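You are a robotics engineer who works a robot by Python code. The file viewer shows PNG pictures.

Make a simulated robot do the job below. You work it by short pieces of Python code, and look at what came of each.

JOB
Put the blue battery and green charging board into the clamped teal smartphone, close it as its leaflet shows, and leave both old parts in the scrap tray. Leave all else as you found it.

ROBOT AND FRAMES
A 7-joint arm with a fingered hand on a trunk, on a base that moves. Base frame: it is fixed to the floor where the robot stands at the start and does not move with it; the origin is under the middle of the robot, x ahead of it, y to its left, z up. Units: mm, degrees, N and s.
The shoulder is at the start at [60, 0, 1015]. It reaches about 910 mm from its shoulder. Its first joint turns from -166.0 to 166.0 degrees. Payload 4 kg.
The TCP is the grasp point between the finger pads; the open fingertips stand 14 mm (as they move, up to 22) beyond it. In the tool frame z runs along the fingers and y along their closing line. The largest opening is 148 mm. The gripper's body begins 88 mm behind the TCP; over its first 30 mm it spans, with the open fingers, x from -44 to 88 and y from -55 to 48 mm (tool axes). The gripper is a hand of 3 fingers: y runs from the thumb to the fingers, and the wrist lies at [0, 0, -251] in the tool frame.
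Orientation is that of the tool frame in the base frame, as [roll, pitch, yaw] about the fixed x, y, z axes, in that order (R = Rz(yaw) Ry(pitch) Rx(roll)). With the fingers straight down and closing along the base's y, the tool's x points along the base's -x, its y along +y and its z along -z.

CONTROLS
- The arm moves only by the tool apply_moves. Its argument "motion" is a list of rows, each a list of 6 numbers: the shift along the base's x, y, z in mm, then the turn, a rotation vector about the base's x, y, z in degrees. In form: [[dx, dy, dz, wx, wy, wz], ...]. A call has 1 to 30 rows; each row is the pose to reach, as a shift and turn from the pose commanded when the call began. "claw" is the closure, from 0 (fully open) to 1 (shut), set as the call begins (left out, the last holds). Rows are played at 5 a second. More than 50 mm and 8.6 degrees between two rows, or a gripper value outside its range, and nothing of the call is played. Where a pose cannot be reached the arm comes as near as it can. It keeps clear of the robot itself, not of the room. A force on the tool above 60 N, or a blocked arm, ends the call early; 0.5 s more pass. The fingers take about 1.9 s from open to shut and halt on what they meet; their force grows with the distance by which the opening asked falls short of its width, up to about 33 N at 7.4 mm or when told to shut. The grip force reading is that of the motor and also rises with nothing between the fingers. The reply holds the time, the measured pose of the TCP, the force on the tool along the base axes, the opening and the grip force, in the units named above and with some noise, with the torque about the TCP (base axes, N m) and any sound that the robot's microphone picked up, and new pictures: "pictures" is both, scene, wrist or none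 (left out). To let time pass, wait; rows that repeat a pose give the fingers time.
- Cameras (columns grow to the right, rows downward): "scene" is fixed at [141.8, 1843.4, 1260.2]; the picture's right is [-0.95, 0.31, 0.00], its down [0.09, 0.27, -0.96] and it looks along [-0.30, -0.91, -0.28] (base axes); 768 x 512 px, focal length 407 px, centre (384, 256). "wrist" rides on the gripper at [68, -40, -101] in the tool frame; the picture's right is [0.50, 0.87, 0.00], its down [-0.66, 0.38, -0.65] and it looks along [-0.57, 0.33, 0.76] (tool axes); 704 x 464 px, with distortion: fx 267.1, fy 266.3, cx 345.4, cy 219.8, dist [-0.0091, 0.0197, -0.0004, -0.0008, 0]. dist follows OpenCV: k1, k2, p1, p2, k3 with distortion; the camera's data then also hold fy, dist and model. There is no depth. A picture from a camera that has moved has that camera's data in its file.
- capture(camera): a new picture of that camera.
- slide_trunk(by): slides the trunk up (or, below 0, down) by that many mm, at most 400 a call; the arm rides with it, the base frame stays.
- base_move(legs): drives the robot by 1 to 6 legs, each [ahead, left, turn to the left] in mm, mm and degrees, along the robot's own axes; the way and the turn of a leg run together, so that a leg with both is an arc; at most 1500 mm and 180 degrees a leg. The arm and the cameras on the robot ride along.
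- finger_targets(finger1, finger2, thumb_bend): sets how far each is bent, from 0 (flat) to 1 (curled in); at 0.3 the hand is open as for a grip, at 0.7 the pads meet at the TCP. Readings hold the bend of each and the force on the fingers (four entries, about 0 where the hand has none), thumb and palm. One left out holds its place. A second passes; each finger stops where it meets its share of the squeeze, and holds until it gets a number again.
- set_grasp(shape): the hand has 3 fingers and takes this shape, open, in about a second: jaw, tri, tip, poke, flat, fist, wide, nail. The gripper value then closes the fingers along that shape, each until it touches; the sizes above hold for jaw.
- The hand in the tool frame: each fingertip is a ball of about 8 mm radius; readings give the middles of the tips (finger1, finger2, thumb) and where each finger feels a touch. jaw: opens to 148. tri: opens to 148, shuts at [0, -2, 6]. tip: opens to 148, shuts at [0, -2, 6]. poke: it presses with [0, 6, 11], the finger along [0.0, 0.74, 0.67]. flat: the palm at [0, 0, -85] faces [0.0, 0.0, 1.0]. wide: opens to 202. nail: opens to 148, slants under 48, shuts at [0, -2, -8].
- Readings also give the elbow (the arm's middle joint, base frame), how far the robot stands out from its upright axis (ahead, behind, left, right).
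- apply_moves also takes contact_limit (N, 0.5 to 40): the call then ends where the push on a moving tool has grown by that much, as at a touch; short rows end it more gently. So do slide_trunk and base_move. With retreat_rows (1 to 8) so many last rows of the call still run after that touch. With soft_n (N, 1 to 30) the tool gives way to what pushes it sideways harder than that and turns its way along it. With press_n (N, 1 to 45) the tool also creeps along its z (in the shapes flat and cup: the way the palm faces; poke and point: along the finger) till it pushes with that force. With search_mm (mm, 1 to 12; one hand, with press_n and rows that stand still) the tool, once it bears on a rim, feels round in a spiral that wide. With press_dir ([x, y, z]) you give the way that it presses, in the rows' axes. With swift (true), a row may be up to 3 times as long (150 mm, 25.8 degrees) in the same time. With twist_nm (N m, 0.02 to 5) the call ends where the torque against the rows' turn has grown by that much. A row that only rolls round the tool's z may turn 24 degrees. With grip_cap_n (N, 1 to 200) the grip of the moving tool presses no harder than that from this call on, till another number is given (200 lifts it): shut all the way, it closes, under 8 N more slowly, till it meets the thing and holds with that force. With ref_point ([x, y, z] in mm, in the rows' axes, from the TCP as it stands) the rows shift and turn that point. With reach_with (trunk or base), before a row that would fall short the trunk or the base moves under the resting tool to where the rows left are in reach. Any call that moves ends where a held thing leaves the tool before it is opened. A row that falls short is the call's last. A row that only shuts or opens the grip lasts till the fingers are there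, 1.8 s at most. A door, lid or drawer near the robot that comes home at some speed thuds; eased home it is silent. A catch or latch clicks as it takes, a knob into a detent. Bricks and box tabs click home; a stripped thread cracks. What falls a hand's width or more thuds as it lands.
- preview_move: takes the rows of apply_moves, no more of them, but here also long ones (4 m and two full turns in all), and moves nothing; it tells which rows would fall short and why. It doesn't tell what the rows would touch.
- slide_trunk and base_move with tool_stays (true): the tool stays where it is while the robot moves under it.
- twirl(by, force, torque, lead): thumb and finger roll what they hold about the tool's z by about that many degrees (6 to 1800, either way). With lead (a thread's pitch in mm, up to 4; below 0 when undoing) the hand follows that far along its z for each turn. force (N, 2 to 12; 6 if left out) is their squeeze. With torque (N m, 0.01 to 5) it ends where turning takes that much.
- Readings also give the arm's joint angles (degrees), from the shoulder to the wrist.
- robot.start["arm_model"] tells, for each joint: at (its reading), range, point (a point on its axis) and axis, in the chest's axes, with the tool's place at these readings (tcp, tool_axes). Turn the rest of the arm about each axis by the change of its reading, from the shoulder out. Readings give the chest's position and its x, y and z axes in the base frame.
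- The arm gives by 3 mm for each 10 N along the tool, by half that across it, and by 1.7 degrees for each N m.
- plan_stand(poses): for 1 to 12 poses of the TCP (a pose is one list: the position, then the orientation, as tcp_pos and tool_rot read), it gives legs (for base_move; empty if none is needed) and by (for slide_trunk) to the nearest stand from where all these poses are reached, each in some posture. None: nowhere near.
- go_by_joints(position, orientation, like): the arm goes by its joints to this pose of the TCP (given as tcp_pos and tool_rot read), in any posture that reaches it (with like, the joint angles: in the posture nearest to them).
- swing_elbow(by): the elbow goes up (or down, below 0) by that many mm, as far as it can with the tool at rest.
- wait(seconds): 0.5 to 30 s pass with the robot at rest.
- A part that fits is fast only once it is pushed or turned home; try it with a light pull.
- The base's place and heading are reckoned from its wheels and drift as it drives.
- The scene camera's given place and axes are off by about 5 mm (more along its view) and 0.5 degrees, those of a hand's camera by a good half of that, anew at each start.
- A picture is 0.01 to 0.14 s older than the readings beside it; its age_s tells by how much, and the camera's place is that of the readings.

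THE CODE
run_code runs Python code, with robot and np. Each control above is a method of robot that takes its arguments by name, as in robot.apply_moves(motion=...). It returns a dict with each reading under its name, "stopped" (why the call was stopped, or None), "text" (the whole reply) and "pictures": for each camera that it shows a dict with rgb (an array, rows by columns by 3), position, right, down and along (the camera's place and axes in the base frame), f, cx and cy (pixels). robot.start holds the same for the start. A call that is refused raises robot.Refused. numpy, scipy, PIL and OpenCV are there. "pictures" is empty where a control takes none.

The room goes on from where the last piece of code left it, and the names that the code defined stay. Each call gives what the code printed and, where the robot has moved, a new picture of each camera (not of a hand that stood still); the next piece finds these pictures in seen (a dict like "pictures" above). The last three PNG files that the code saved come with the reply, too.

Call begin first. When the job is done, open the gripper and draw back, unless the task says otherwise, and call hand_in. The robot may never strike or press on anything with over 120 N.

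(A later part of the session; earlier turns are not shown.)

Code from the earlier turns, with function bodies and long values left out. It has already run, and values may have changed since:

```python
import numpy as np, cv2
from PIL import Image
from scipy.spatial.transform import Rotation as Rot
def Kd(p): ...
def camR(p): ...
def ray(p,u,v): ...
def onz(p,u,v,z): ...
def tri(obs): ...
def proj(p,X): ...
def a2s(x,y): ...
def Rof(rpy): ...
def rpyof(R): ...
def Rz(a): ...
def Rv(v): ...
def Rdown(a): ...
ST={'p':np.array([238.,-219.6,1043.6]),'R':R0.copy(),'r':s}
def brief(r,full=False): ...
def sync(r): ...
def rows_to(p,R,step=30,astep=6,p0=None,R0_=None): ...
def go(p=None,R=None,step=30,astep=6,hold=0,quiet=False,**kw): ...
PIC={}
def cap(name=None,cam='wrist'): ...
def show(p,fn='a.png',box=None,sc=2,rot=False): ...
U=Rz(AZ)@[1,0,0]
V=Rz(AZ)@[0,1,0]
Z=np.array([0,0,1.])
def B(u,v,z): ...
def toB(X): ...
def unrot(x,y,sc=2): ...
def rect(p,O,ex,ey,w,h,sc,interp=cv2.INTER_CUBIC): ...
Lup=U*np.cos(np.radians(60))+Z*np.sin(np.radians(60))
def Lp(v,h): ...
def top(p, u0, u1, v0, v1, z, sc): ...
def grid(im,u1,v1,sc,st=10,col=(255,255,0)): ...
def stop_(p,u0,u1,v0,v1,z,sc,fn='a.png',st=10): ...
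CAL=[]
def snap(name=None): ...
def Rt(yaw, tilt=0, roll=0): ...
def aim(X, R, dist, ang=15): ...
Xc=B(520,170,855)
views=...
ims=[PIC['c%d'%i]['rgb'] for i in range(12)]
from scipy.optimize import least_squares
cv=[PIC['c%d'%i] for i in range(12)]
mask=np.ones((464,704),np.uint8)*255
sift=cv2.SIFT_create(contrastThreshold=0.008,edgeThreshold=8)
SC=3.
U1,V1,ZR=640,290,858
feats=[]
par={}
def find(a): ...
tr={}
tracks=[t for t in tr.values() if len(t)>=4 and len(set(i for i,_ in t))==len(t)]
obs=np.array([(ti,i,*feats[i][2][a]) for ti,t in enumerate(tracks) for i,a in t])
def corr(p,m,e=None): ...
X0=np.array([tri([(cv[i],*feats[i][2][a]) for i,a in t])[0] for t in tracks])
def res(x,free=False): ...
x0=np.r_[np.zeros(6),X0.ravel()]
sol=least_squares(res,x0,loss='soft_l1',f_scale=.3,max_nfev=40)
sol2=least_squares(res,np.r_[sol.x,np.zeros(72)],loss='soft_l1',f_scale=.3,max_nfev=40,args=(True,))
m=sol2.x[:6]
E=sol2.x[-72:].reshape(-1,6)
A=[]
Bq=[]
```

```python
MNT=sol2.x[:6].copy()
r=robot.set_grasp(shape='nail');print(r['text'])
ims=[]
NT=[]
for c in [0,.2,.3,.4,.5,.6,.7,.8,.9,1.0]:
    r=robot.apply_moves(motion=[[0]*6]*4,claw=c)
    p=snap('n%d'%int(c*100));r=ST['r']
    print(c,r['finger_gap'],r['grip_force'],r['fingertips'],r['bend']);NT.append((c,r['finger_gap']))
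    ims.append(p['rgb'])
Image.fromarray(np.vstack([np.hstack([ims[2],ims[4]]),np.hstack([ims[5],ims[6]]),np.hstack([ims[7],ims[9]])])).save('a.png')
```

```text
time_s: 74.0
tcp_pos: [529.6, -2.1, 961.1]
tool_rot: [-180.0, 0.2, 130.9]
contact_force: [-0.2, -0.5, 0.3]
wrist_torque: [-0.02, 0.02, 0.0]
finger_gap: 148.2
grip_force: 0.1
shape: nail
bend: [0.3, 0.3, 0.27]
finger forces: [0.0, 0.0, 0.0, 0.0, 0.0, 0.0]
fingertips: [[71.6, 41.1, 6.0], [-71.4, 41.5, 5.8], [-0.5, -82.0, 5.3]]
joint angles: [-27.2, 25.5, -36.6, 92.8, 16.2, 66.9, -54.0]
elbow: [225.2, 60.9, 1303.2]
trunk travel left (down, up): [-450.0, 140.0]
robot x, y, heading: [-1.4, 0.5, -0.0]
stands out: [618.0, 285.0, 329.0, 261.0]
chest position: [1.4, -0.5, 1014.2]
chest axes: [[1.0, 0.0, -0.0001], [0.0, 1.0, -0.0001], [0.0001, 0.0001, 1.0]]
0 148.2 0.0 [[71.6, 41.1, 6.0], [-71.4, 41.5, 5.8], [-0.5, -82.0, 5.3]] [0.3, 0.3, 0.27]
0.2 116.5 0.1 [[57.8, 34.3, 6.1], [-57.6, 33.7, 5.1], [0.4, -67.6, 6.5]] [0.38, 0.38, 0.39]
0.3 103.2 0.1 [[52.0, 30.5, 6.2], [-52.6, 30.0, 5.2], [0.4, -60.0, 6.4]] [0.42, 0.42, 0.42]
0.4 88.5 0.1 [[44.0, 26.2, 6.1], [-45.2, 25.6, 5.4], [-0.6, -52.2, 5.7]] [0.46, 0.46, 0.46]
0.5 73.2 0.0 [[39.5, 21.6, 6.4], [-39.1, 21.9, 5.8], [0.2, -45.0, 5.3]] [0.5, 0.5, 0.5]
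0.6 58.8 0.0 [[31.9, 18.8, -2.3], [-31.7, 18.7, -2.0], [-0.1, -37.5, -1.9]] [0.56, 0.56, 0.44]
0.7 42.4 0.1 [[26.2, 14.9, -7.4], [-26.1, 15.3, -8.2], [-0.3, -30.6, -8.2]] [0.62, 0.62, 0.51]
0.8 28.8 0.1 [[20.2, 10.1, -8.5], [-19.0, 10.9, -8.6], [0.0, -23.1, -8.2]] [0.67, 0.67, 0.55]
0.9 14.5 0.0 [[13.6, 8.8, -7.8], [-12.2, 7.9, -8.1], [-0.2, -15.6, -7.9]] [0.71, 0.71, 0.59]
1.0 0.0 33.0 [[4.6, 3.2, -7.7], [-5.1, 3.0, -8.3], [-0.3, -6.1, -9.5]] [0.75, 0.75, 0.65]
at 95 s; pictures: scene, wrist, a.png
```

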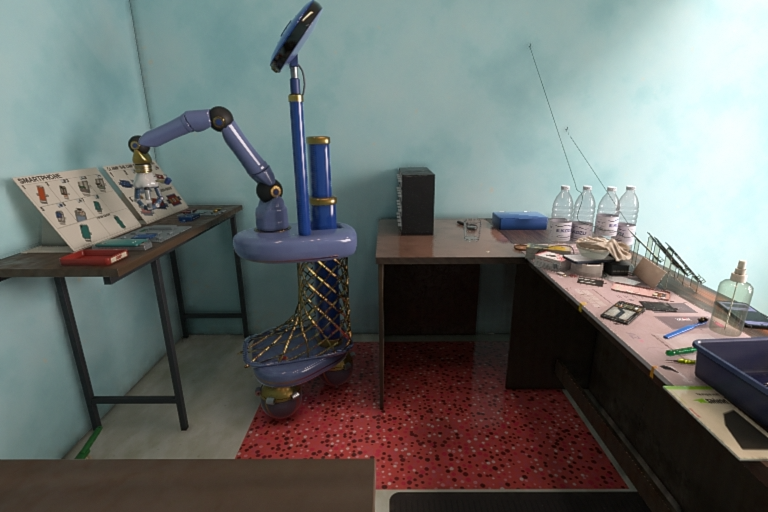

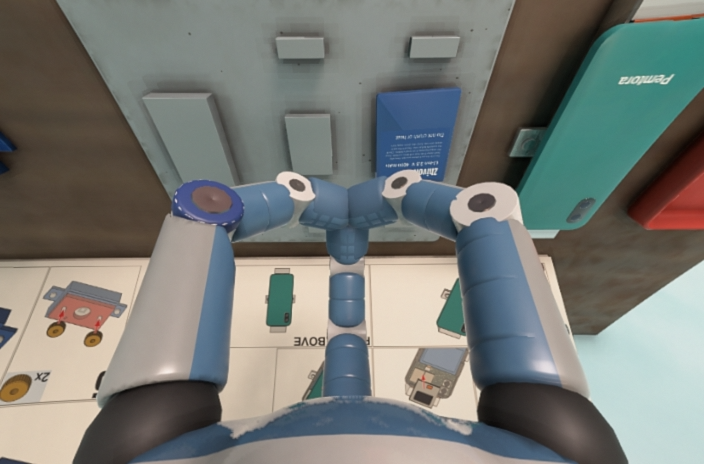

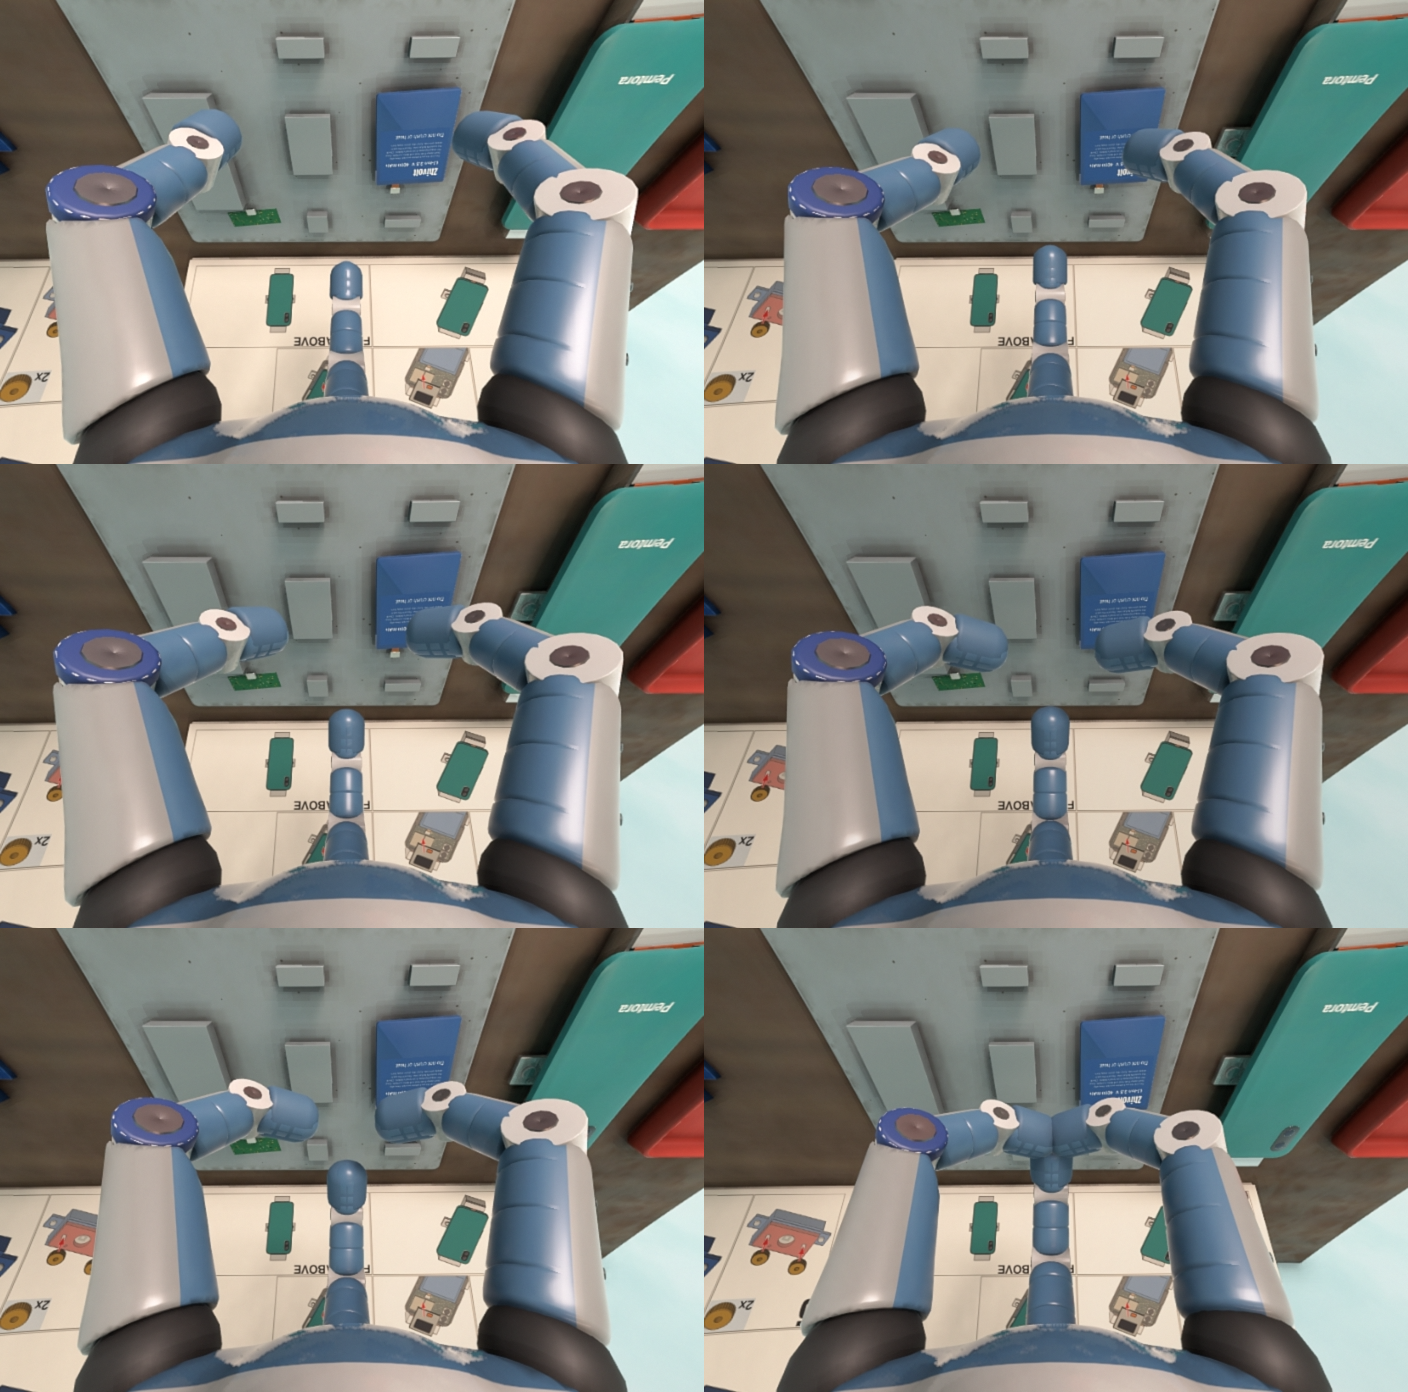

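```python
robot.apply_moves(motion=[[0]*6]*4,claw=0)
robot.set_grasp(shape='jaw')
def fix(p,e=None):
    q=corr(p,MNT,e);p.update({k:q[k] for k in('position','right','down','along')});return p
def snap2(name=None):
    p=snap(name);p['cp']=ST['p'].copy();p['cR']=ST['R'].copy();return fix(p)
go(B(500,300,980),Rt(0))
pv=[(B(470,354,872),0,-25,0,190),(B(518,320,868),90,-30,0,190),(B(518,390,868),-90,-30,0,190),(B(518,354,872),0,15,0,190),(B(540,354,872),-45,0,0,180),(B(540,354,872),45,0,0,180)]
for i,(X,y,t,ro,d) in enumerate(pv):
    R=Rt(y,t,ro);P=aim(X,R,d);print(y,t,ro,toB(P),end=' ')
    w=Rot.from_matrix(R@ST['R'].T).as_rotvec(degrees=True)
    print(robot.preview_move(motion=[list(np.r_[P-ST['p'],w])])['text'][:300].replace('\n',' | '))
```

```text
t 98.9 tcp [570.5, 121.1, 980.8] [-180.0, 0.1, 130.9] F [-0.6, -1.1, -0.2] gap 147.2 gf 0.0 stop None
0 -25 0 [437.13 354.11 934.04] every row is in reach | fingertips at the last pose, as now bent (base frame): [[519.0, 271.0, 912.0], [601.0, 167.0, 964.0], [473.0, 136.0, 912.0]]
90 -30 0 [517.89 281.85 926.94] every row is in reach | fingertips at the last pose, as now bent (base frame): [[504.0, 90.0, 902.0], [606.0, 168.0, 963.0], [638.0, 44.0, 902.0]]
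-90 -30 0 [518.11 428.15 926.94] would fall short: row 1 (row 1: the arm is stretched; short by 35.0 mm and 23.0 degrees; no clear posture reaches the last pose from here; it does with the base 200.0 mm ahead and 0.0 to the left; it does with the tool turned by [20.0, -21.0, 8.0] degrees about the base axes; with reach_with the rob
0 15 0 [532.7  354.11 940.65] every row is in reach | fingertips at the last pose, as now bent (base frame): [[603.0, 242.0, 946.0], [692.0, 136.0, 914.0], [557.0, 107.0, 946.0]]
-45 0 0 [540.63 353.53 933.11] every row is in reach | fingertips at the last pose, as now bent (base frame): [[672.0, 226.0, 928.0], [662.0, 84.0, 928.0], [545.0, 164.0, 928.0]]
45 0 0 [540.47 354.63 933.11] every row is in reach | fingertips at the last pose, as now bent (base frame): [[559.0, 205.0, 928.0], [700.0, 195.0, 928.0], [621.0, 77.0, 928.0]]
at 99 s; pictures: scene, wrist
```

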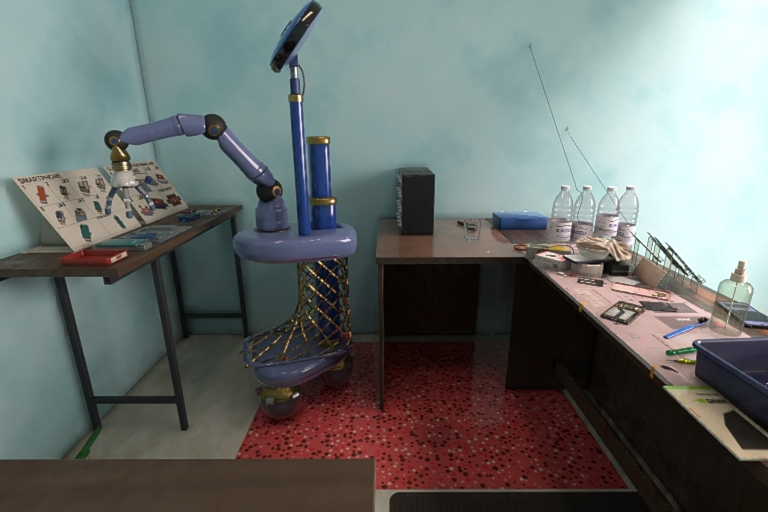

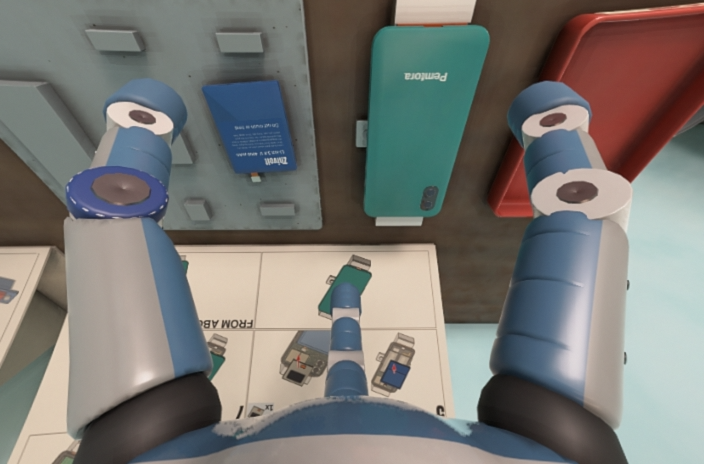

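```python
pv[2]=(B(518,385,868),-75,-5,0,195)
order=[0,1,5,3,4,2]
for i in order:
    X,y,t,ro,d=pv[i];R=Rt(y,t,ro);P=aim(X,R,d)
    go(ST['p']+Z*max(0,960-ST['p'][2]),quiet=True)
    go(P+Z*25,R,quiet=True)
    r=go(P,R,hold=2)
    if r['stopped']: break
    snap2('p%d'%i)
go(B(500,340,970),Rt(0))
show(PIC['p0'],'a.png',box=(180,0,520,300),sc=4,rot=True)
show(PIC['p1'],'b.png',box=(160,0,540,280),sc=4,rot=True)
show(PIC['p2'],'c.png',box=(160,0,540,280),sc=4,rot=True)
```

```text
t 101.5 tcp [529.0, 193.2, 933.5] [166.9, 21.5, 128.3] F [1.4, 0.1, 0.5] gap 147.2 gf 0.0 stop None
t 107.1 tcp [582.0, 95.5, 926.7] [164.0, 25.7, -142.7] F [-0.4, 1.1, -0.4] gap 147.2 gf 0.0 stop None
t 111.5 tcp [627.3, 159.6, 933.1] [-179.9, -0.2, 176.0] F [0.4, 0.5, 0.2] gap 147.2 gf 0.0 stop None
t 115.3 tcp [619.4, 161.9, 940.5] [-172.3, -12.9, 130.0] F [0.5, 0.4, 0.7] gap 147.2 gf 0.1 stop None
t 119.2 tcp [625.1, 158.6, 933.1] [-180.0, -0.1, 86.0] F [-0.5, 0.2, 0.3] gap 147.2 gf 0.0 stop None
t 122.6 tcp [613.7, 207.2, 941.8] [177.4, 4.4, 55.8] F [0.2, -0.4, 0.4] gap 147.2 gf 0.1 stop None
t 126.1 tcp [584.5, 157.5, 972.5] [179.8, -0.2, 131.3] F [0.3, 0.0, 0.5] gap 147.2 gf 0.0 stop None
at 126 s; pictures: scene, wrist, a.png, b.png, c.png
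```

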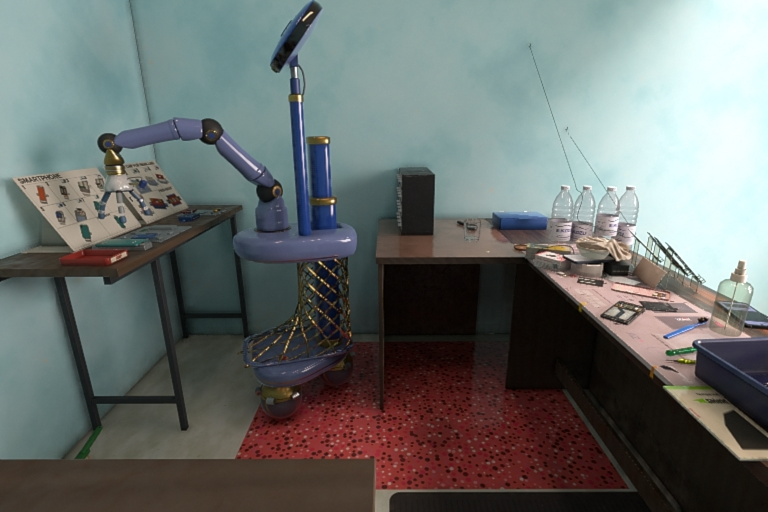

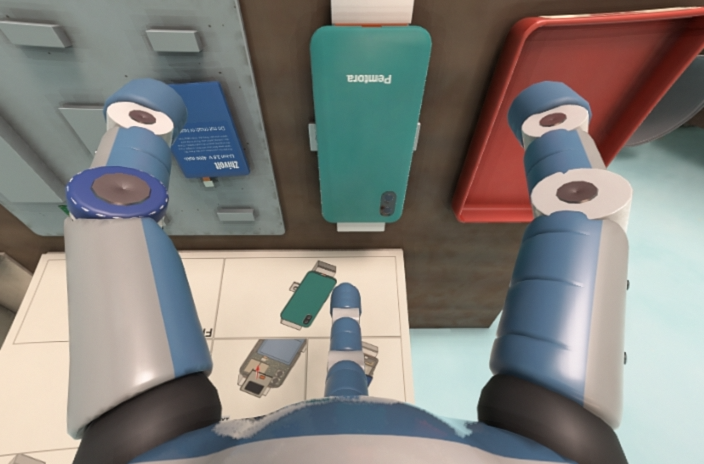

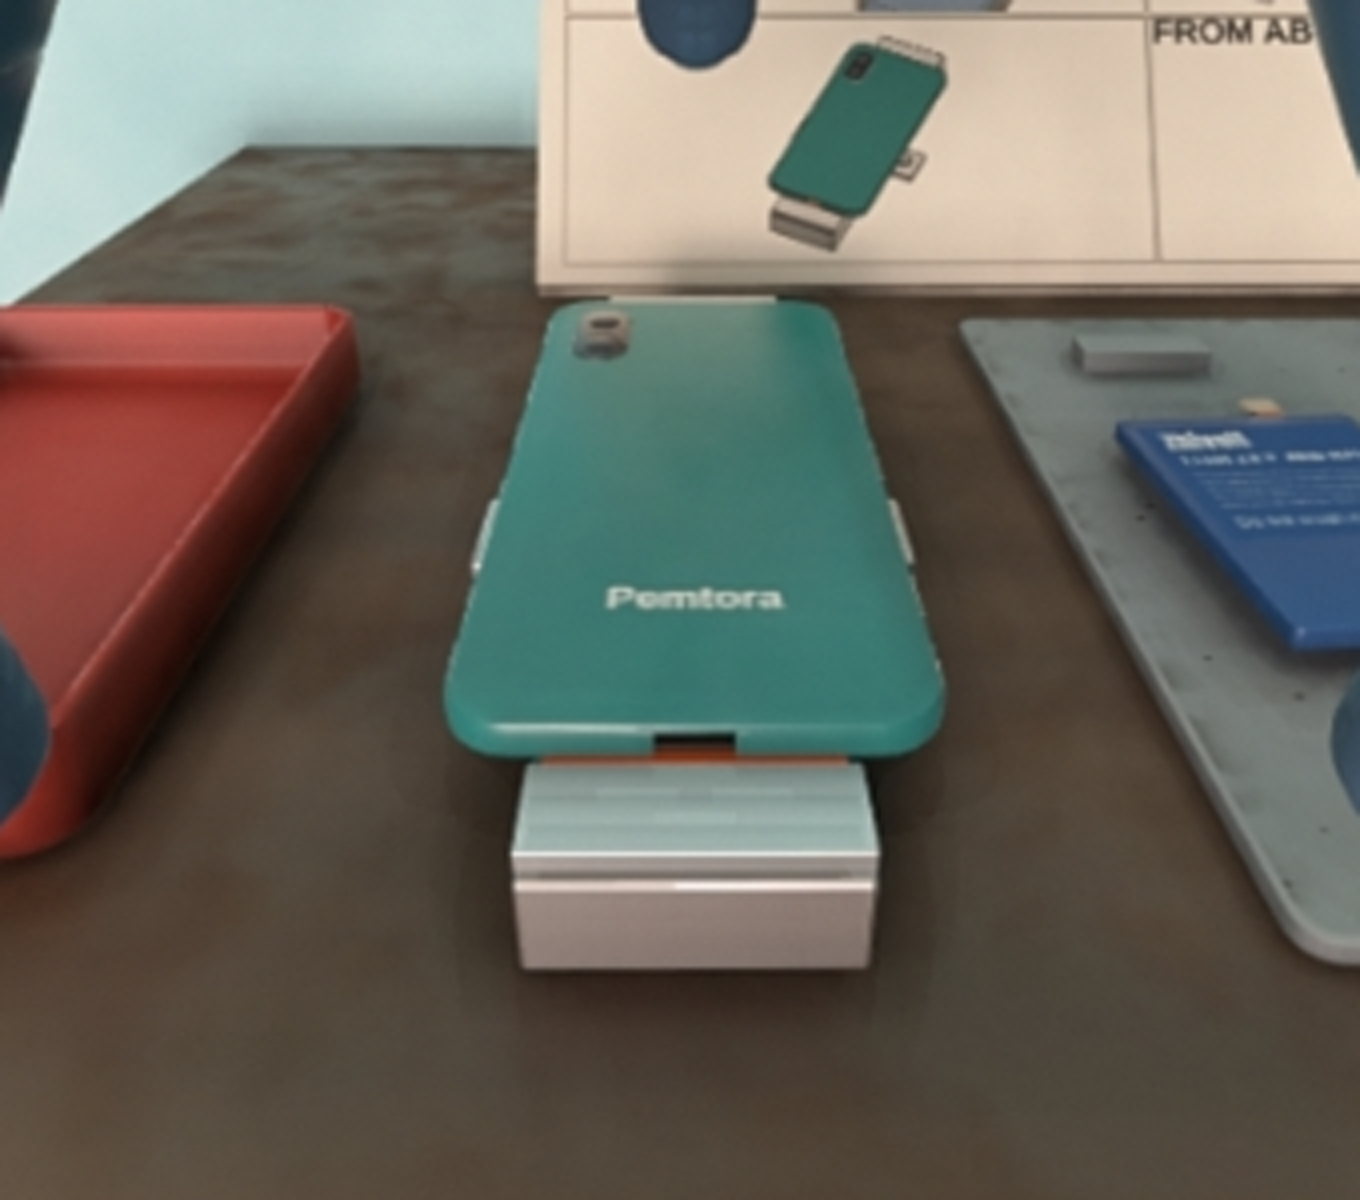

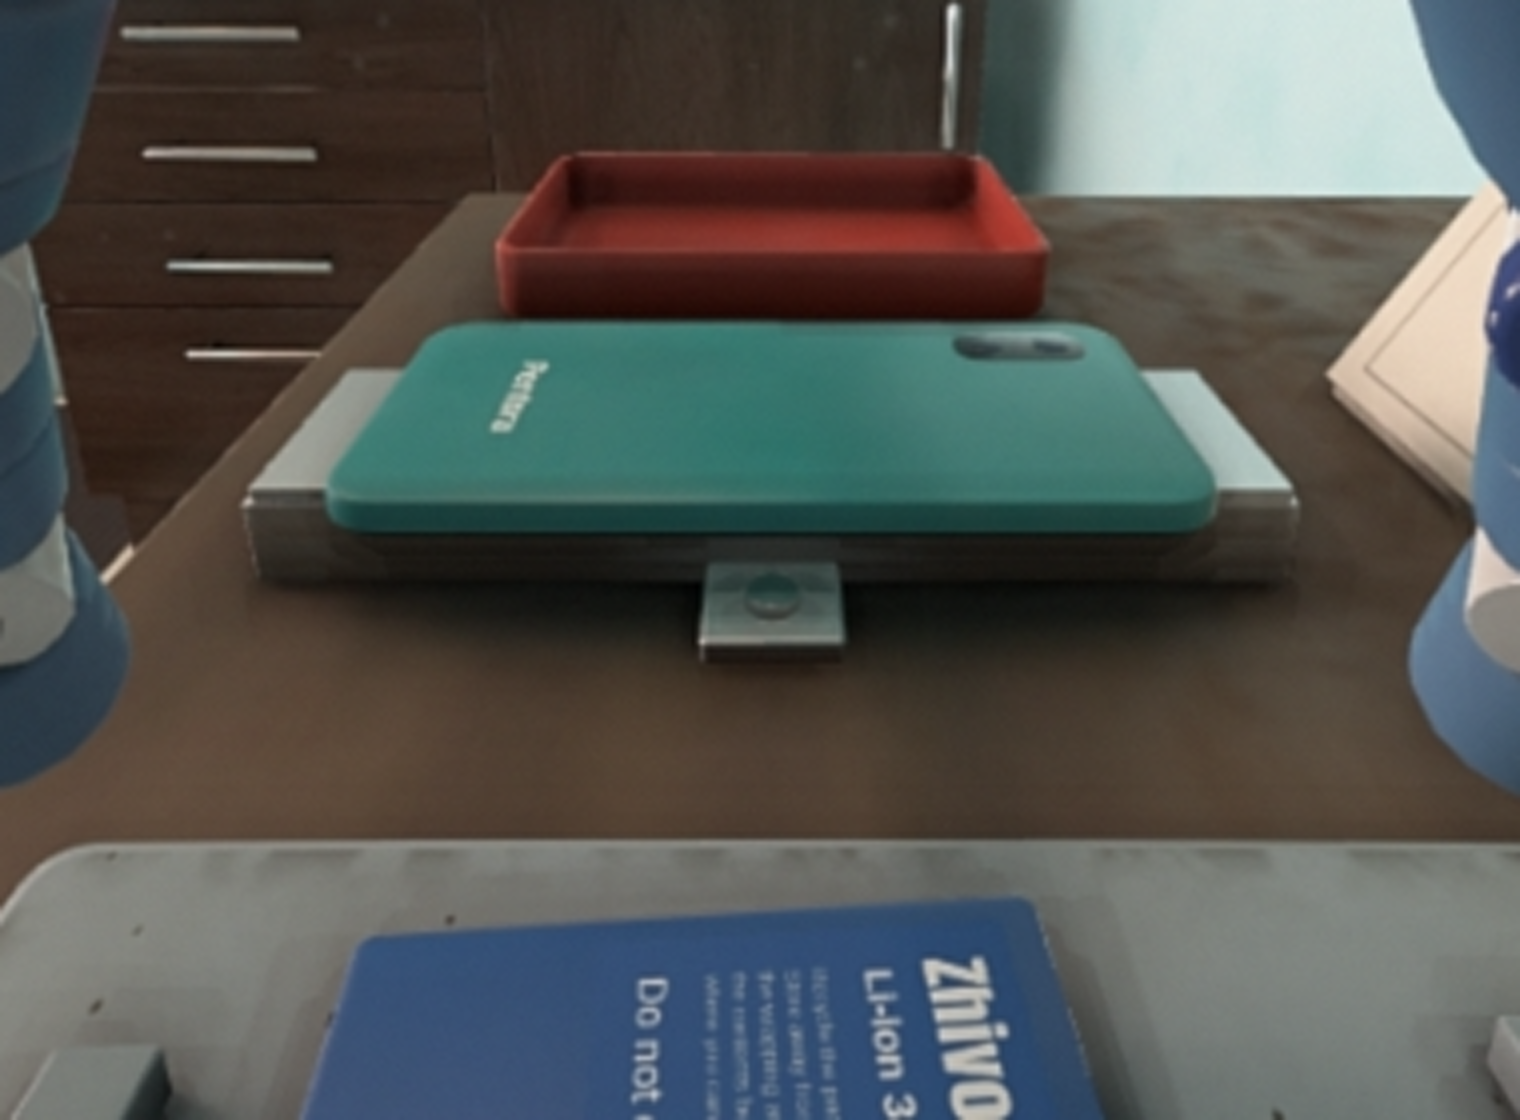

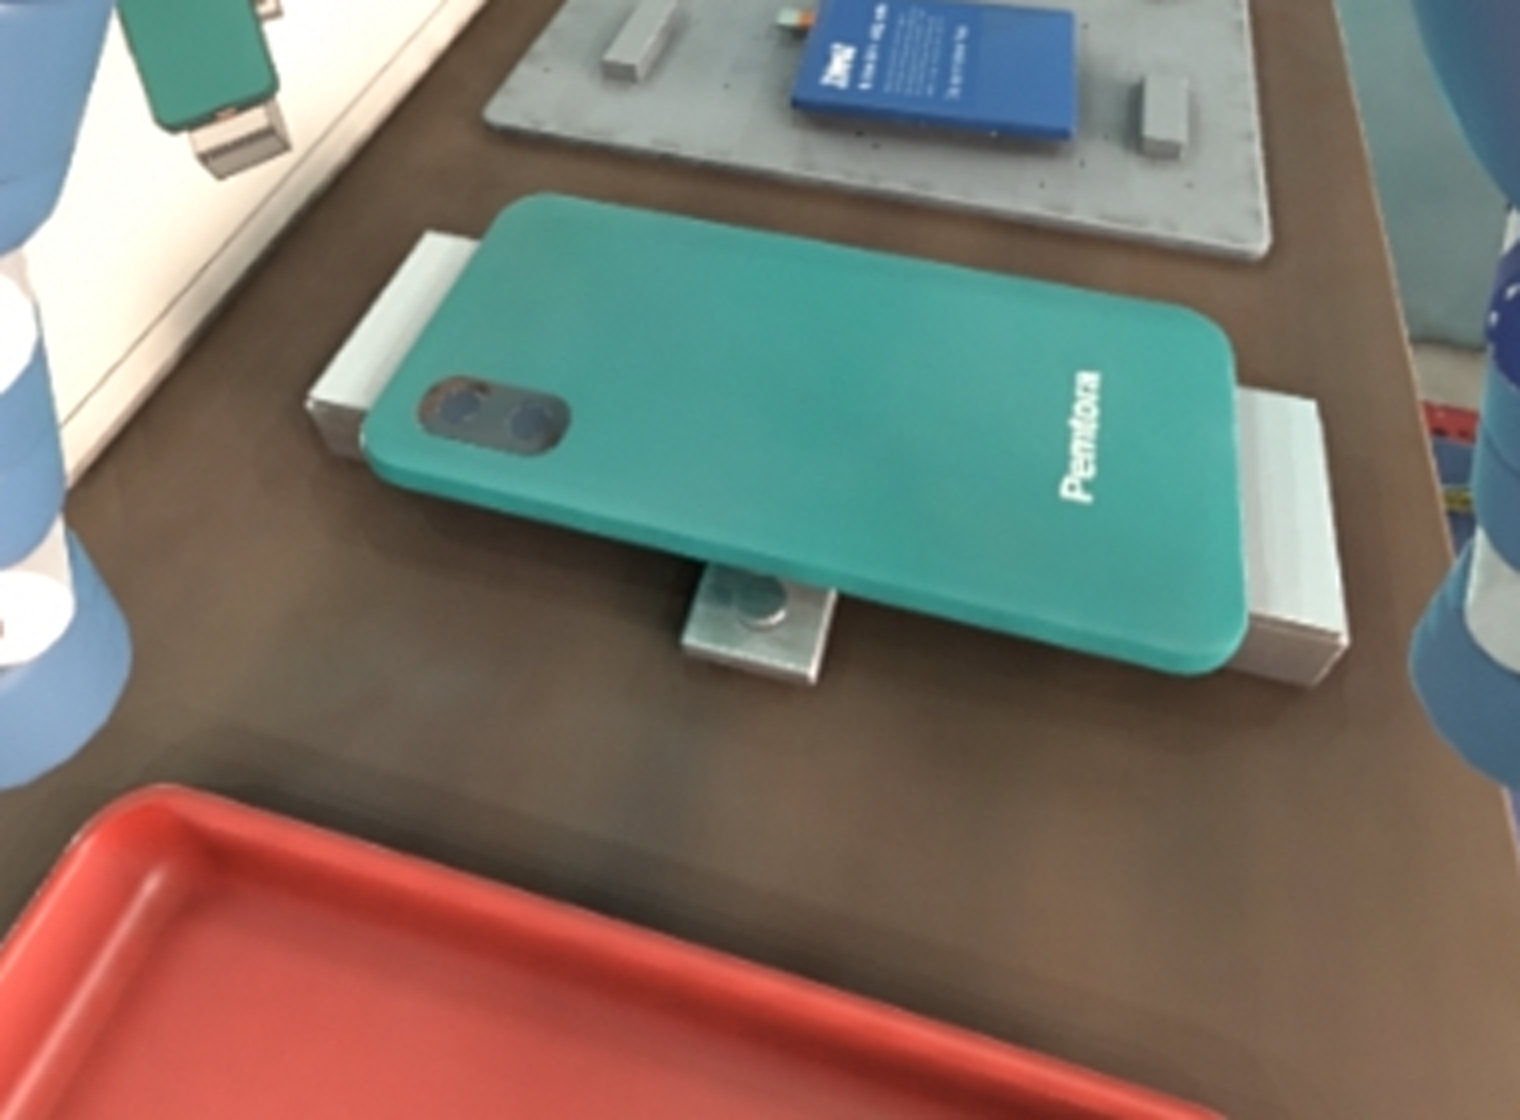

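```python
for i in range(12): fix(cv[i],E[i])
def ub(x,y,box,sc): # from rotated crop to pixel
    w=(box[2]-box[0]);h=(box[3]-box[1])
    return (box[0]+w-((x+.5)/sc)-.5, box[1]+h-((y+.5)/sc)-.5)
b0=(180,0,520,300);b1=(160,0,540,280)
def T(name,*o):
    X,e=tri([(PIC[k],*ub(x,y,b0 if k=='p0' else b1,4)) for k,x,y in o]);print(name,toB(X),e);return toB(X)
T('jaw near R top',('p0',879,853),('p1',252,490),('p2',1316,401))
T('jaw near L top',('p0',512,853),('p1',347,371),('p2',1344,633))
T('jaw far R top',('p0',776,297),('p1',1294,490),('p2',428,232))
T('jaw far L top',('p0',610,297),('p1',1195,371),('p2',309,402))
T('base near R bottom',('p0',868,968),('p1',258,582))
T('base near L bottom',('p0',522,968),('p2',1312,686))
T('logo a',('p0',783,605),('p1',500,432),('p2',1090,373))
p=PIC['p1']
for nm,x,y in [('skirt bottom',770,532),('skirt top',770,502),('top flat',770,478),('tab top',770,645),('tab bot',770,660)]:
    o,r=ray(p,*ub(x,y,b1,4));o=toB(o);r=toB(r)
    print(nm,[ (v,round(o[2]+r[2]*(v-o[1])/r[1],1)) for v in (300,305,315,316,317,320,324)])
stop_(PIC['p3'],410,630,290,420,872,5,'a.png')
stop_(PIC['c1'],410,640,-10,290,860,4,'b.png')
```

```text
jaw near R top [424.6  329.33 868.43] [0.54, 0.47, 0.71]
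jaw near L top [424.   377.31 868.57] [0.64, 1.17, 1.11]
jaw far R top [612.48 331.06 868.69] [0.99, 0.56, 0.82]
jaw far L top [612.12 379.63 868.55] [1.23, 0.26, 1.09]
base near R bottom [422.51 329.24 849.15] [0.3, 0.3]
base near L bottom [423.12 377.13 847.94] [0.35, 0.35]
logo a [467.43 339.17 874.66] [0.49, 0.64, 0.79]
skirt bottom [(300, np.float64(880.4)), (305, np.float64(877.0)), (315, np.float64(870.1)), (316, np.float64(869.5)), (317, np.float64(868.8)), (320, np.float64(866.7)), (324, np.float64(864.0))]
skirt top [(300, np.float64(885.6)), (305, np.float64(882.4)), (315, np.float64(875.9)), (316, np.float64(875.3)), (317, np.float64(874.6)), (320, np.float64(872.7)), (324, np.float64(870.1))]
top flat [(300, np.float64(889.7)), (305, np.float64(886.6)), (315, np.float64(880.5)), (316, np.float64(879.8)), (317, np.float64(879.2)), (320, np.float64(877.4)), (324, np.float64(874.9))]
tab top [(300, np.float64(859.7)), (305, np.float64(855.5)), (315, np.float64(847.2)), (316, np.float64(846.3)), (317, np.float64(845.5)), (320, np.float64(843.0)), (324, np.float64(839.6))]
tab bot [(300, np.float64(856.9)), (305, np.float64(852.6)), (315, np.float64(844.0)), (316, np.float64(843.1)), (317, np.float64(842.3)), (320, np.float64(839.7)), (324, np.float64(836.3))]
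at 126 s; pictures: a.png, b.png
```

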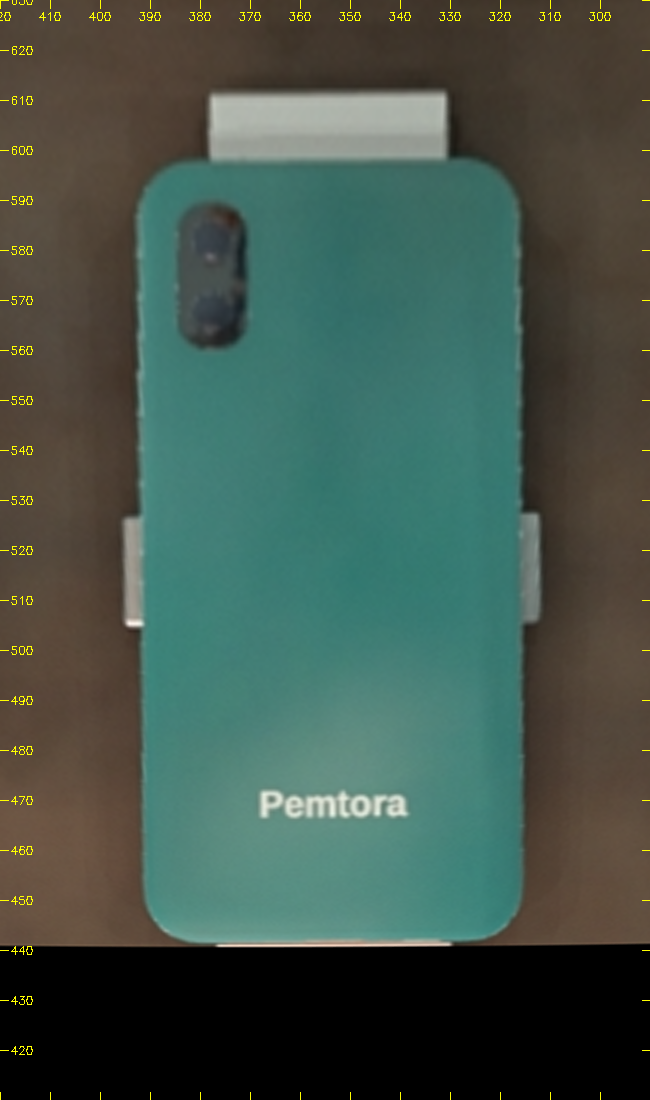

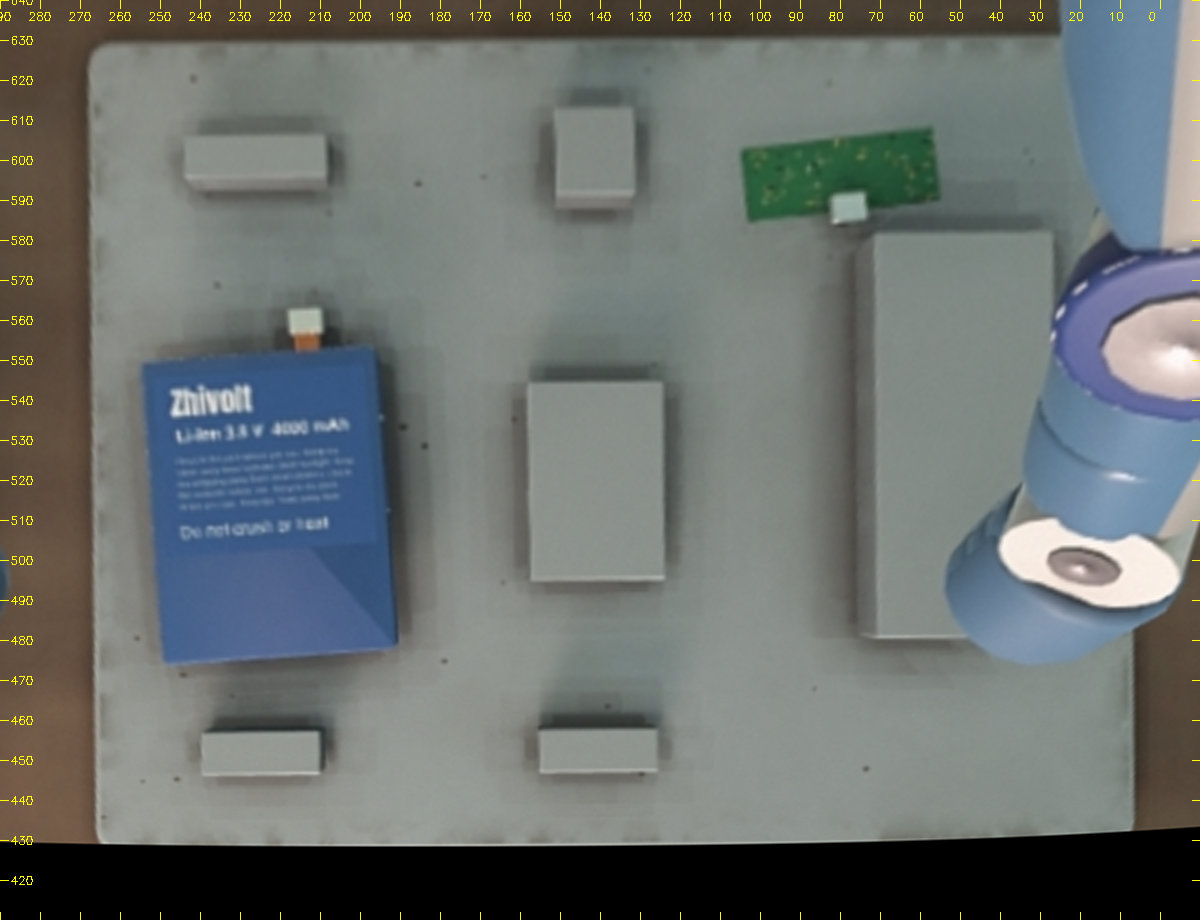

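```python
from scipy.sparse import lil_matrix
M0p=np.array([68.4,-39.8,-100.4]);M0R=Rof([-40.8,0,60.0])
Mp=np.array([66.4,-40.4,-98.45]);MR=Rof([-41.05,0.09,59.68])
def toolprior(p):
    R1=Rof(p['rot']);R2=p['nR']@M0R.T;p2=p['npos']-R2@M0p
    Rm=Rot.from_matrix([R1,R2]).mean().as_matrix()
    return (p['tcp']+p2)/2,Rm
def setcam(p,pos,R):
    p['position']=np.array(pos);p['right'],p['down'],p['along']=R.T.copy();return p
def setprior(p):
    t,R=toolprior(p);return setcam(p,t+R@Mp,R@MR)
def toolof(p):
    R=camR(p)@MR.T;return p['position']-R@Mp,R
def gray(p):
    if 'g' not in p: p['g']=p['rgb'].astype(np.float32).mean(2)
    return p['g']
def patch(p,X,ex,ey,n,st):
    k=(np.arange(n)-(n-1)/2)*st;gx,gy=np.meshgrid(k,k)
    uv=proj(p,X+gx.reshape(-1,1)*ex+gy.reshape(-1,1)*ey).astype(np.float32)
    if uv[:,0].min()<1 or uv[:,1].min()<1 or uv[:,0].max()>702 or uv[:,1].max()>462: return None
    return cv2.remap(gray(p),uv[:,0].reshape(n,n),uv[:,1].reshape(n,n),cv2.INTER_CUBIC)
def match(p,f,srch=3.,X=None):
    X=f['X'] if X is None else X
    d=X-p['position']
    if d@p['along']<30 or -(d@f['n'])/np.linalg.norm(d)<.4: return None
    k=int(np.ceil(srch/f['st']));n=f['T'].shape[0]
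    I=patch(p,X,f['ex'],f['ey'],n+2*k,f['st'])
    if I is None: return None
    C=cv2.matchTemplate(I,f['T'],cv2.TM_CCOEFF_NORMED);y,x=np.unravel_index(C.argmax(),C.shape)
    if not(0<x<2*k and 0<y<2*k): return None
    c=C[y-1:y+2,x-1:x+2].astype(float)
    g=np.array([c[1,2]-c[1,0],c[2,1]-c[0,1]])/2
    H=np.array([[c[1,2]-2*c[1,1]+c[1,0],(c[2,2]+c[0,0]-c[0,2]-c[2,0])/4],[0,c[2,1]-2*c[1,1]+c[0,1]]]);H[1,0]=H[0,1]
    ev=np.linalg.eigvalsh(H)
    if ev[1]>-0.008: return None
    s_=-np.linalg.solve(H,g)
    if np.abs(s_).max()>1: return None
    Xn=X+f['ex']*(x-k+s_[0])*f['st']+f['ey']*(y-k+s_[1])*f['st']
    return proj(p,Xn)[0],float(C[y,x]),Xn
def newfeats(p,O,ex,ey,w,h,st,maxn,tag,n=17,msk=None,mind=5,q=.01):
    pg=dict(p);pg['rgb']=gray(p);im=rect(pg,O,ex,ey,w,h,1/st)
    pm=dict(p);pm['rgb']=(mask if msk is None else msk);m=rect(pm,O,ex,ey,w,h,1/st,cv2.INTER_NEAREST)
    m=cv2.erode(m,np.ones((n+2,n+2),np.uint8))
    c=cv2.goodFeaturesToTrack(cv2.GaussianBlur(im,(0,0),1),maxn,q,mind/st,mask=m,blockSize=7)
    out=[]
    if c is None: return out
    for x,y in c[:,0]:
        X=O+ex*(x+.5)*st+ey*(y+.5)*st;T_=patch(p,X,ex,ey,n,st)
        if T_ is None or T_.std()<1.5: continue
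        nn=np.cross(ey,ex);out.append(dict(X=X,ex=ex,ey=ey,n=nn,st=st,T=T_,ref=p,uv=proj(p,X)[0],tag=tag))
    return out
def bundle(vs,F,srch,thr=.85,minobs=3,fitmount=False,fixed=(),verbose=True):
    global Mp,MR
    O=[];keep=[]
    for f in F:
        o=[]
        for i,p in enumerate(vs):
            if p is f['ref']: o.append((i,*f['uv']));continue
            m=match(p,f,srch)
            if m and m[1]>thr: o.append((i,*m[0]))
        if len(o)>=minobs: O+=[(len(keep),*x) for x in o];keep.append(f)
    O=np.array(O);nv=len(vs);nf=len(keep);fi=O[:,0].astype(int);vi=O[:,1].astype(int)
    pr=[toolprior(p) for p in vs];base=[(p['position'].copy(),camR(p)) for p in vs]
    def cams(x): return [(base[i][0]+x[6+6*i:9+6*i],Rv(x[9+6*i:12+6*i])@base[i][1]) for i in range(nv)]
    def rs(x):
        cs=cams(x);X=x[6+6*nv:].reshape(-1,3);out=np.zeros((len(O),2));pp=[]
        mp=Mp+x[:3];mR=Rv(x[3:6])@MR
        for i,p in enumerate(vs):
            k=vi==i
            if k.any(): out[k]=proj(setcam(dict(p),*cs[i]),X[fi[k]])-O[k,2:]
            t,R=pr[i];w=20 if any(p is q for q in fixed) else 0
            if w: pp.append(x[6+6*i:12+6*i]*np.array([1,1,1,5,5,5])*w)
            else: pp.append(np.r_[(cs[i][0]-t-R@mp)/.45,Rot.from_matrix(cs[i][1]@(R@mR).T).as_rotvec(degrees=True)/.06])
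        e=np.linalg.norm(out,axis=1,keepdims=True)/.2
        out=out/.2*np.sqrt(np.log1p(e*e+1e-12)/(e*e+1e-12))
        return np.r_[out.ravel(),np.ravel(pp),x[:6]*(np.array([.3,.3,.3,2,2,2]) if fitmount else 1000)]
    x0=np.r_[np.zeros(6+6*nv),np.ravel([f['X'] for f in keep])]
    Sp=lil_matrix((2*len(O)+6*nv+6,len(x0)),dtype=int)
    for k in range(len(O)):
        Sp[2*k:2*k+2,6+6*vi[k]:12+6*vi[k]]=1;Sp[2*k:2*k+2,6+6*nv+3*fi[k]:9+6*nv+3*fi[k]]=1
    for i in range(nv): Sp[2*len(O)+6*i:2*len(O)+6*i+6,:6]=1;Sp[2*len(O)+6*i:2*len(O)+6*i+6,6+6*i:12+6*i]=1
    Sp[-6:,:6]=1
    from scipy.optimize._numdiff import approx_derivative,group_columns
    from scipy.sparse.linalg import spsolve
    import scipy.sparse as sp
    Sp=Sp.tocsr();gr=group_columns(Sp);x=x0.copy();lam=1e-4;c0=(rs(x)**2).sum()
    for it in range(25):
        J=approx_derivative(rs,x,method='2-point',abs_step=1e-4,sparsity=(Sp,gr));r_=rs(x);H=(J.T@J).tocsc()
        while True:
            dx=-spsolve(H+lam*sp.diags(H.diagonal())+1e-3*sp.eye(len(x)),J.T@r_);c1=(rs(x+dx)**2).sum()
            if c1<c0 or lam>10: break
            lam*=10
        if c1>=c0: break
        x=x+dx;lam=max(lam/10,1e-8);dn=c0-c1;c0=c1
        if dn<.05: break
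    cs=cams(x);X=x[6+6*nv:].reshape(-1,3);Mp=Mp+x[:3];MR=Rv(x[3:6])@MR
    er=np.zeros(len(O))
    for i,p in enumerate(vs):
        setcam(p,*cs[i]);k=vi==i
        if k.any(): er[k]=np.linalg.norm(proj(p,X[fi[k]])-O[k,2:],axis=1)
    out=[]
    for j,f in enumerate(keep):
        e=er[fi==j];f['ng']=int((e<.5).sum());f['err']=np.median(e)
        o,r=ray(f['ref'],*f['uv']);f['X']=o+r*((X[j]-o)@r)
        T_=patch(f['ref'],f['X'],f['ex'],f['ey'],f['T'].shape[0],f['st'])
        if T_ is not None and f['ng']>=minobs and f['ng']>=.6*len(e): f['T']=T_;out.append(f)
    if verbose: print('feats',len(F),nf,len(out),'obs',len(O),'med px',np.median(er).round(3),'mount',Mp,rpyof(MR),np.bincount(vi,minlength=nv))
    return out
VS=[PIC['c%d'%i] for i in range(12)]+[PIC['p%d'%i] for i in range(6)]
for p in VS[12:]: setprior(p)
F=[]
F+=newfeats(PIC['c1'],B(640,275,852.5),-V,-U,275,210,.5,120,'mat',q=.002)
F+=newfeats(PIC['c8'],B(640,275,852.5),-V,-U,120,210,.5,50,'mat',q=.002)
F+=newfeats(PIC['c11'],B(555,256,864),-V,-U,62,60,.5,30,'batt')
F+=newfeats(PIC['p3'],B(600,395,874.5),-V,-U,80,150,.5,20,'cover')
F+=newfeats(PIC['c0'],Lp(400,190),-V,-Lup,420,190,1.,100,'leaf',mind=10)
F+=newfeats(PIC['p0'],Lp(400,190),-V,-Lup,420,190,1.,60,'leaf',mind=10)
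import time;t0=time.time()
F1=bundle(VS,F,6,fitmount=True,minobs=4);F1=bundle(VS,F1,2,fitmount=True,minobs=4);print(time.time()-t0)
for tag in('mat','batt','cover','leaf'):
    X=toB(np.array([f['X'] for f in F1 if f['tag']==tag]));print(tag,len(X),np.sort(X[:,2]).round(1))
for p in VS:
    t,R=toolof(p);print(t-toolprior(p)[0],t-p['cp'],Rot.from_matrix(R@p['cR'].T).as_rotvec(degrees=True))
```

```text
feats 287 223 195 obs 2020 med px 0.093 mount [ 66.46 -39.76 -98.75] [-40.94   0.06  59.68] [192 192  85 142 102 122 159 163 152 133 124 140  60  17  56  75  86  20]
feats 195 194 191 obs 2165 med px 0.08 mount [ 66.44 -39.63 -98.99] [-40.93   0.06  59.69] [175 168 115 147 138 136 155 147 137 122 146 153  73  39  74  87 135  18]
15.54158329963684
mat 115 [852.3 852.4 852.4 852.5 852.5 852.5 852.5 852.5 852.5 852.5 852.6 852.6 852.6 852.6 852.6 852.6 852.6 852.7 852.7 852.8 852.9 853.3 853.3 853.3
 853.3 853.4 853.5 853.6 853.6 853.6 855.6 856.  858.7 858.7 858.8 858.8 858.9 858.9 858.9 859.  859.2 859.3 859.3 859.3 859.3 859.4 859.4 859.4
 859.4 859.5 859.6 859.8 860.6 860.6 860.7 861.1 861.8 862.1 862.2 862.2 862.3 862.3 862.3 862.4 862.4 862.6 863.8 863.9 863.9 863.9 863.9 863.9
 863.9 863.9 863.9 863.9 863.9 864.  864.  864.  864.  864.  864.  864.  864.  864.  864.  864.  864.  864.  864.  864.  864.  864.  864.  864.
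 864.  864.  864.  864.  864.  864.  864.  864.  864.  864.  864.  864.  864.  864.  864.  864.  864.  864.1 864.1]
batt 30 [862.  862.2 863.8 863.9 863.9 863.9 863.9 863.9 864.  864.  864.  864.  864.  864.  864.  864.  864.  864.  864.  864.  864.  864.  864.  864.
 864.  864.  864.  864.  864.  864.1]
cover 8 [868.6 875.  875.2 875.3 875.3 875.3 875.3 875.3]
leaf 38 [861.  861.5 862.9 862.9 863.2 870.7 871.3 871.4 871.5 876.8 877.5 877.6 885.1 885.3 886.5 887.  894.7 895.4 899.2 899.4 914.9 915.1 921.3 921.5
 924.9 925.  928.2 929.1 932.  932.7 936.6 937.  937.1 938.7 946.2 946.5 947.4 955. ]
[ 0.1   0.3  -0.82] [-0.23 -0.2  -0.1 ] [-0.17 -0.07 -0.19]
[-0.35  0.11  0.08] [ 0.11 -0.25 -0.16] [-0.09 -0.11 -0.18]
[-0.06 -0.03  0.77] [-0.69 -0.39  0.06] [ 0.08 -0.21  0.04]
[0.14 0.1  0.02] [-0.64  0.05 -0.62] [-0.21 -0.21 -0.02]
[-0.01 -0.12 -0.09] [-0.23 -0.95 -0.23] [0.08 0.08 0.13]
[0.32 0.31 0.37] [ 0.11  0.56 -0.89] [ 0.03 -0.1   0.23]
[-0.19  0.16 -0.06] [ 0.15  0.09 -0.55] [ 0.08 -0.06  0.25]
[-0.29  0.17  0.06] [-0.46 -1.11  0.38] [0.28 0.04 0.05]
[-0.28  0.04 -0.55] [-0.16 -0.21  0.59] [ 0.06 -0.22  0.18]
[ 0.14 -0.39  0.26] [-1.06 -1.76  0.58] [-0.04 -0.22 -0.19]
[-0.03  0.29 -0.04] [-0.42 -0.6  -0.01] [-0.08  0.07  0.03]
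[ 0.04 -0.52 -0.02] [-0.89 -0.19 -0.14] [ 0.04  0.19 -0.14]
[-0.2  -0.27 -0.23] [ 0.09  0.06 -1.1 ] [-0.02 -0.04 -0.12]
[ 0.45 -0.01  0.08] [ 0.25 -2.25  0.28] [-0.04 -0.07 -0.04]
[ 0.16 -0.39  0.04] [-1.15 -0.94  0.22] [-0.22 -0.14 -0.08]
[-0.73 -0.03  0.44] [ 0.08 -0.23  0.22] [-0.1   0.04 -0.14]
[ 0.72  0.28 -0.15] [-0.71  0.01 -0.93] [ 0.07  0.02 -0.  ]
[0.21 0.41 0.02] [ 1.23  0.29 -0.07] [-0.07  0.08  0.02]
at 126 s; pictures: none, as the robot has not moved
```

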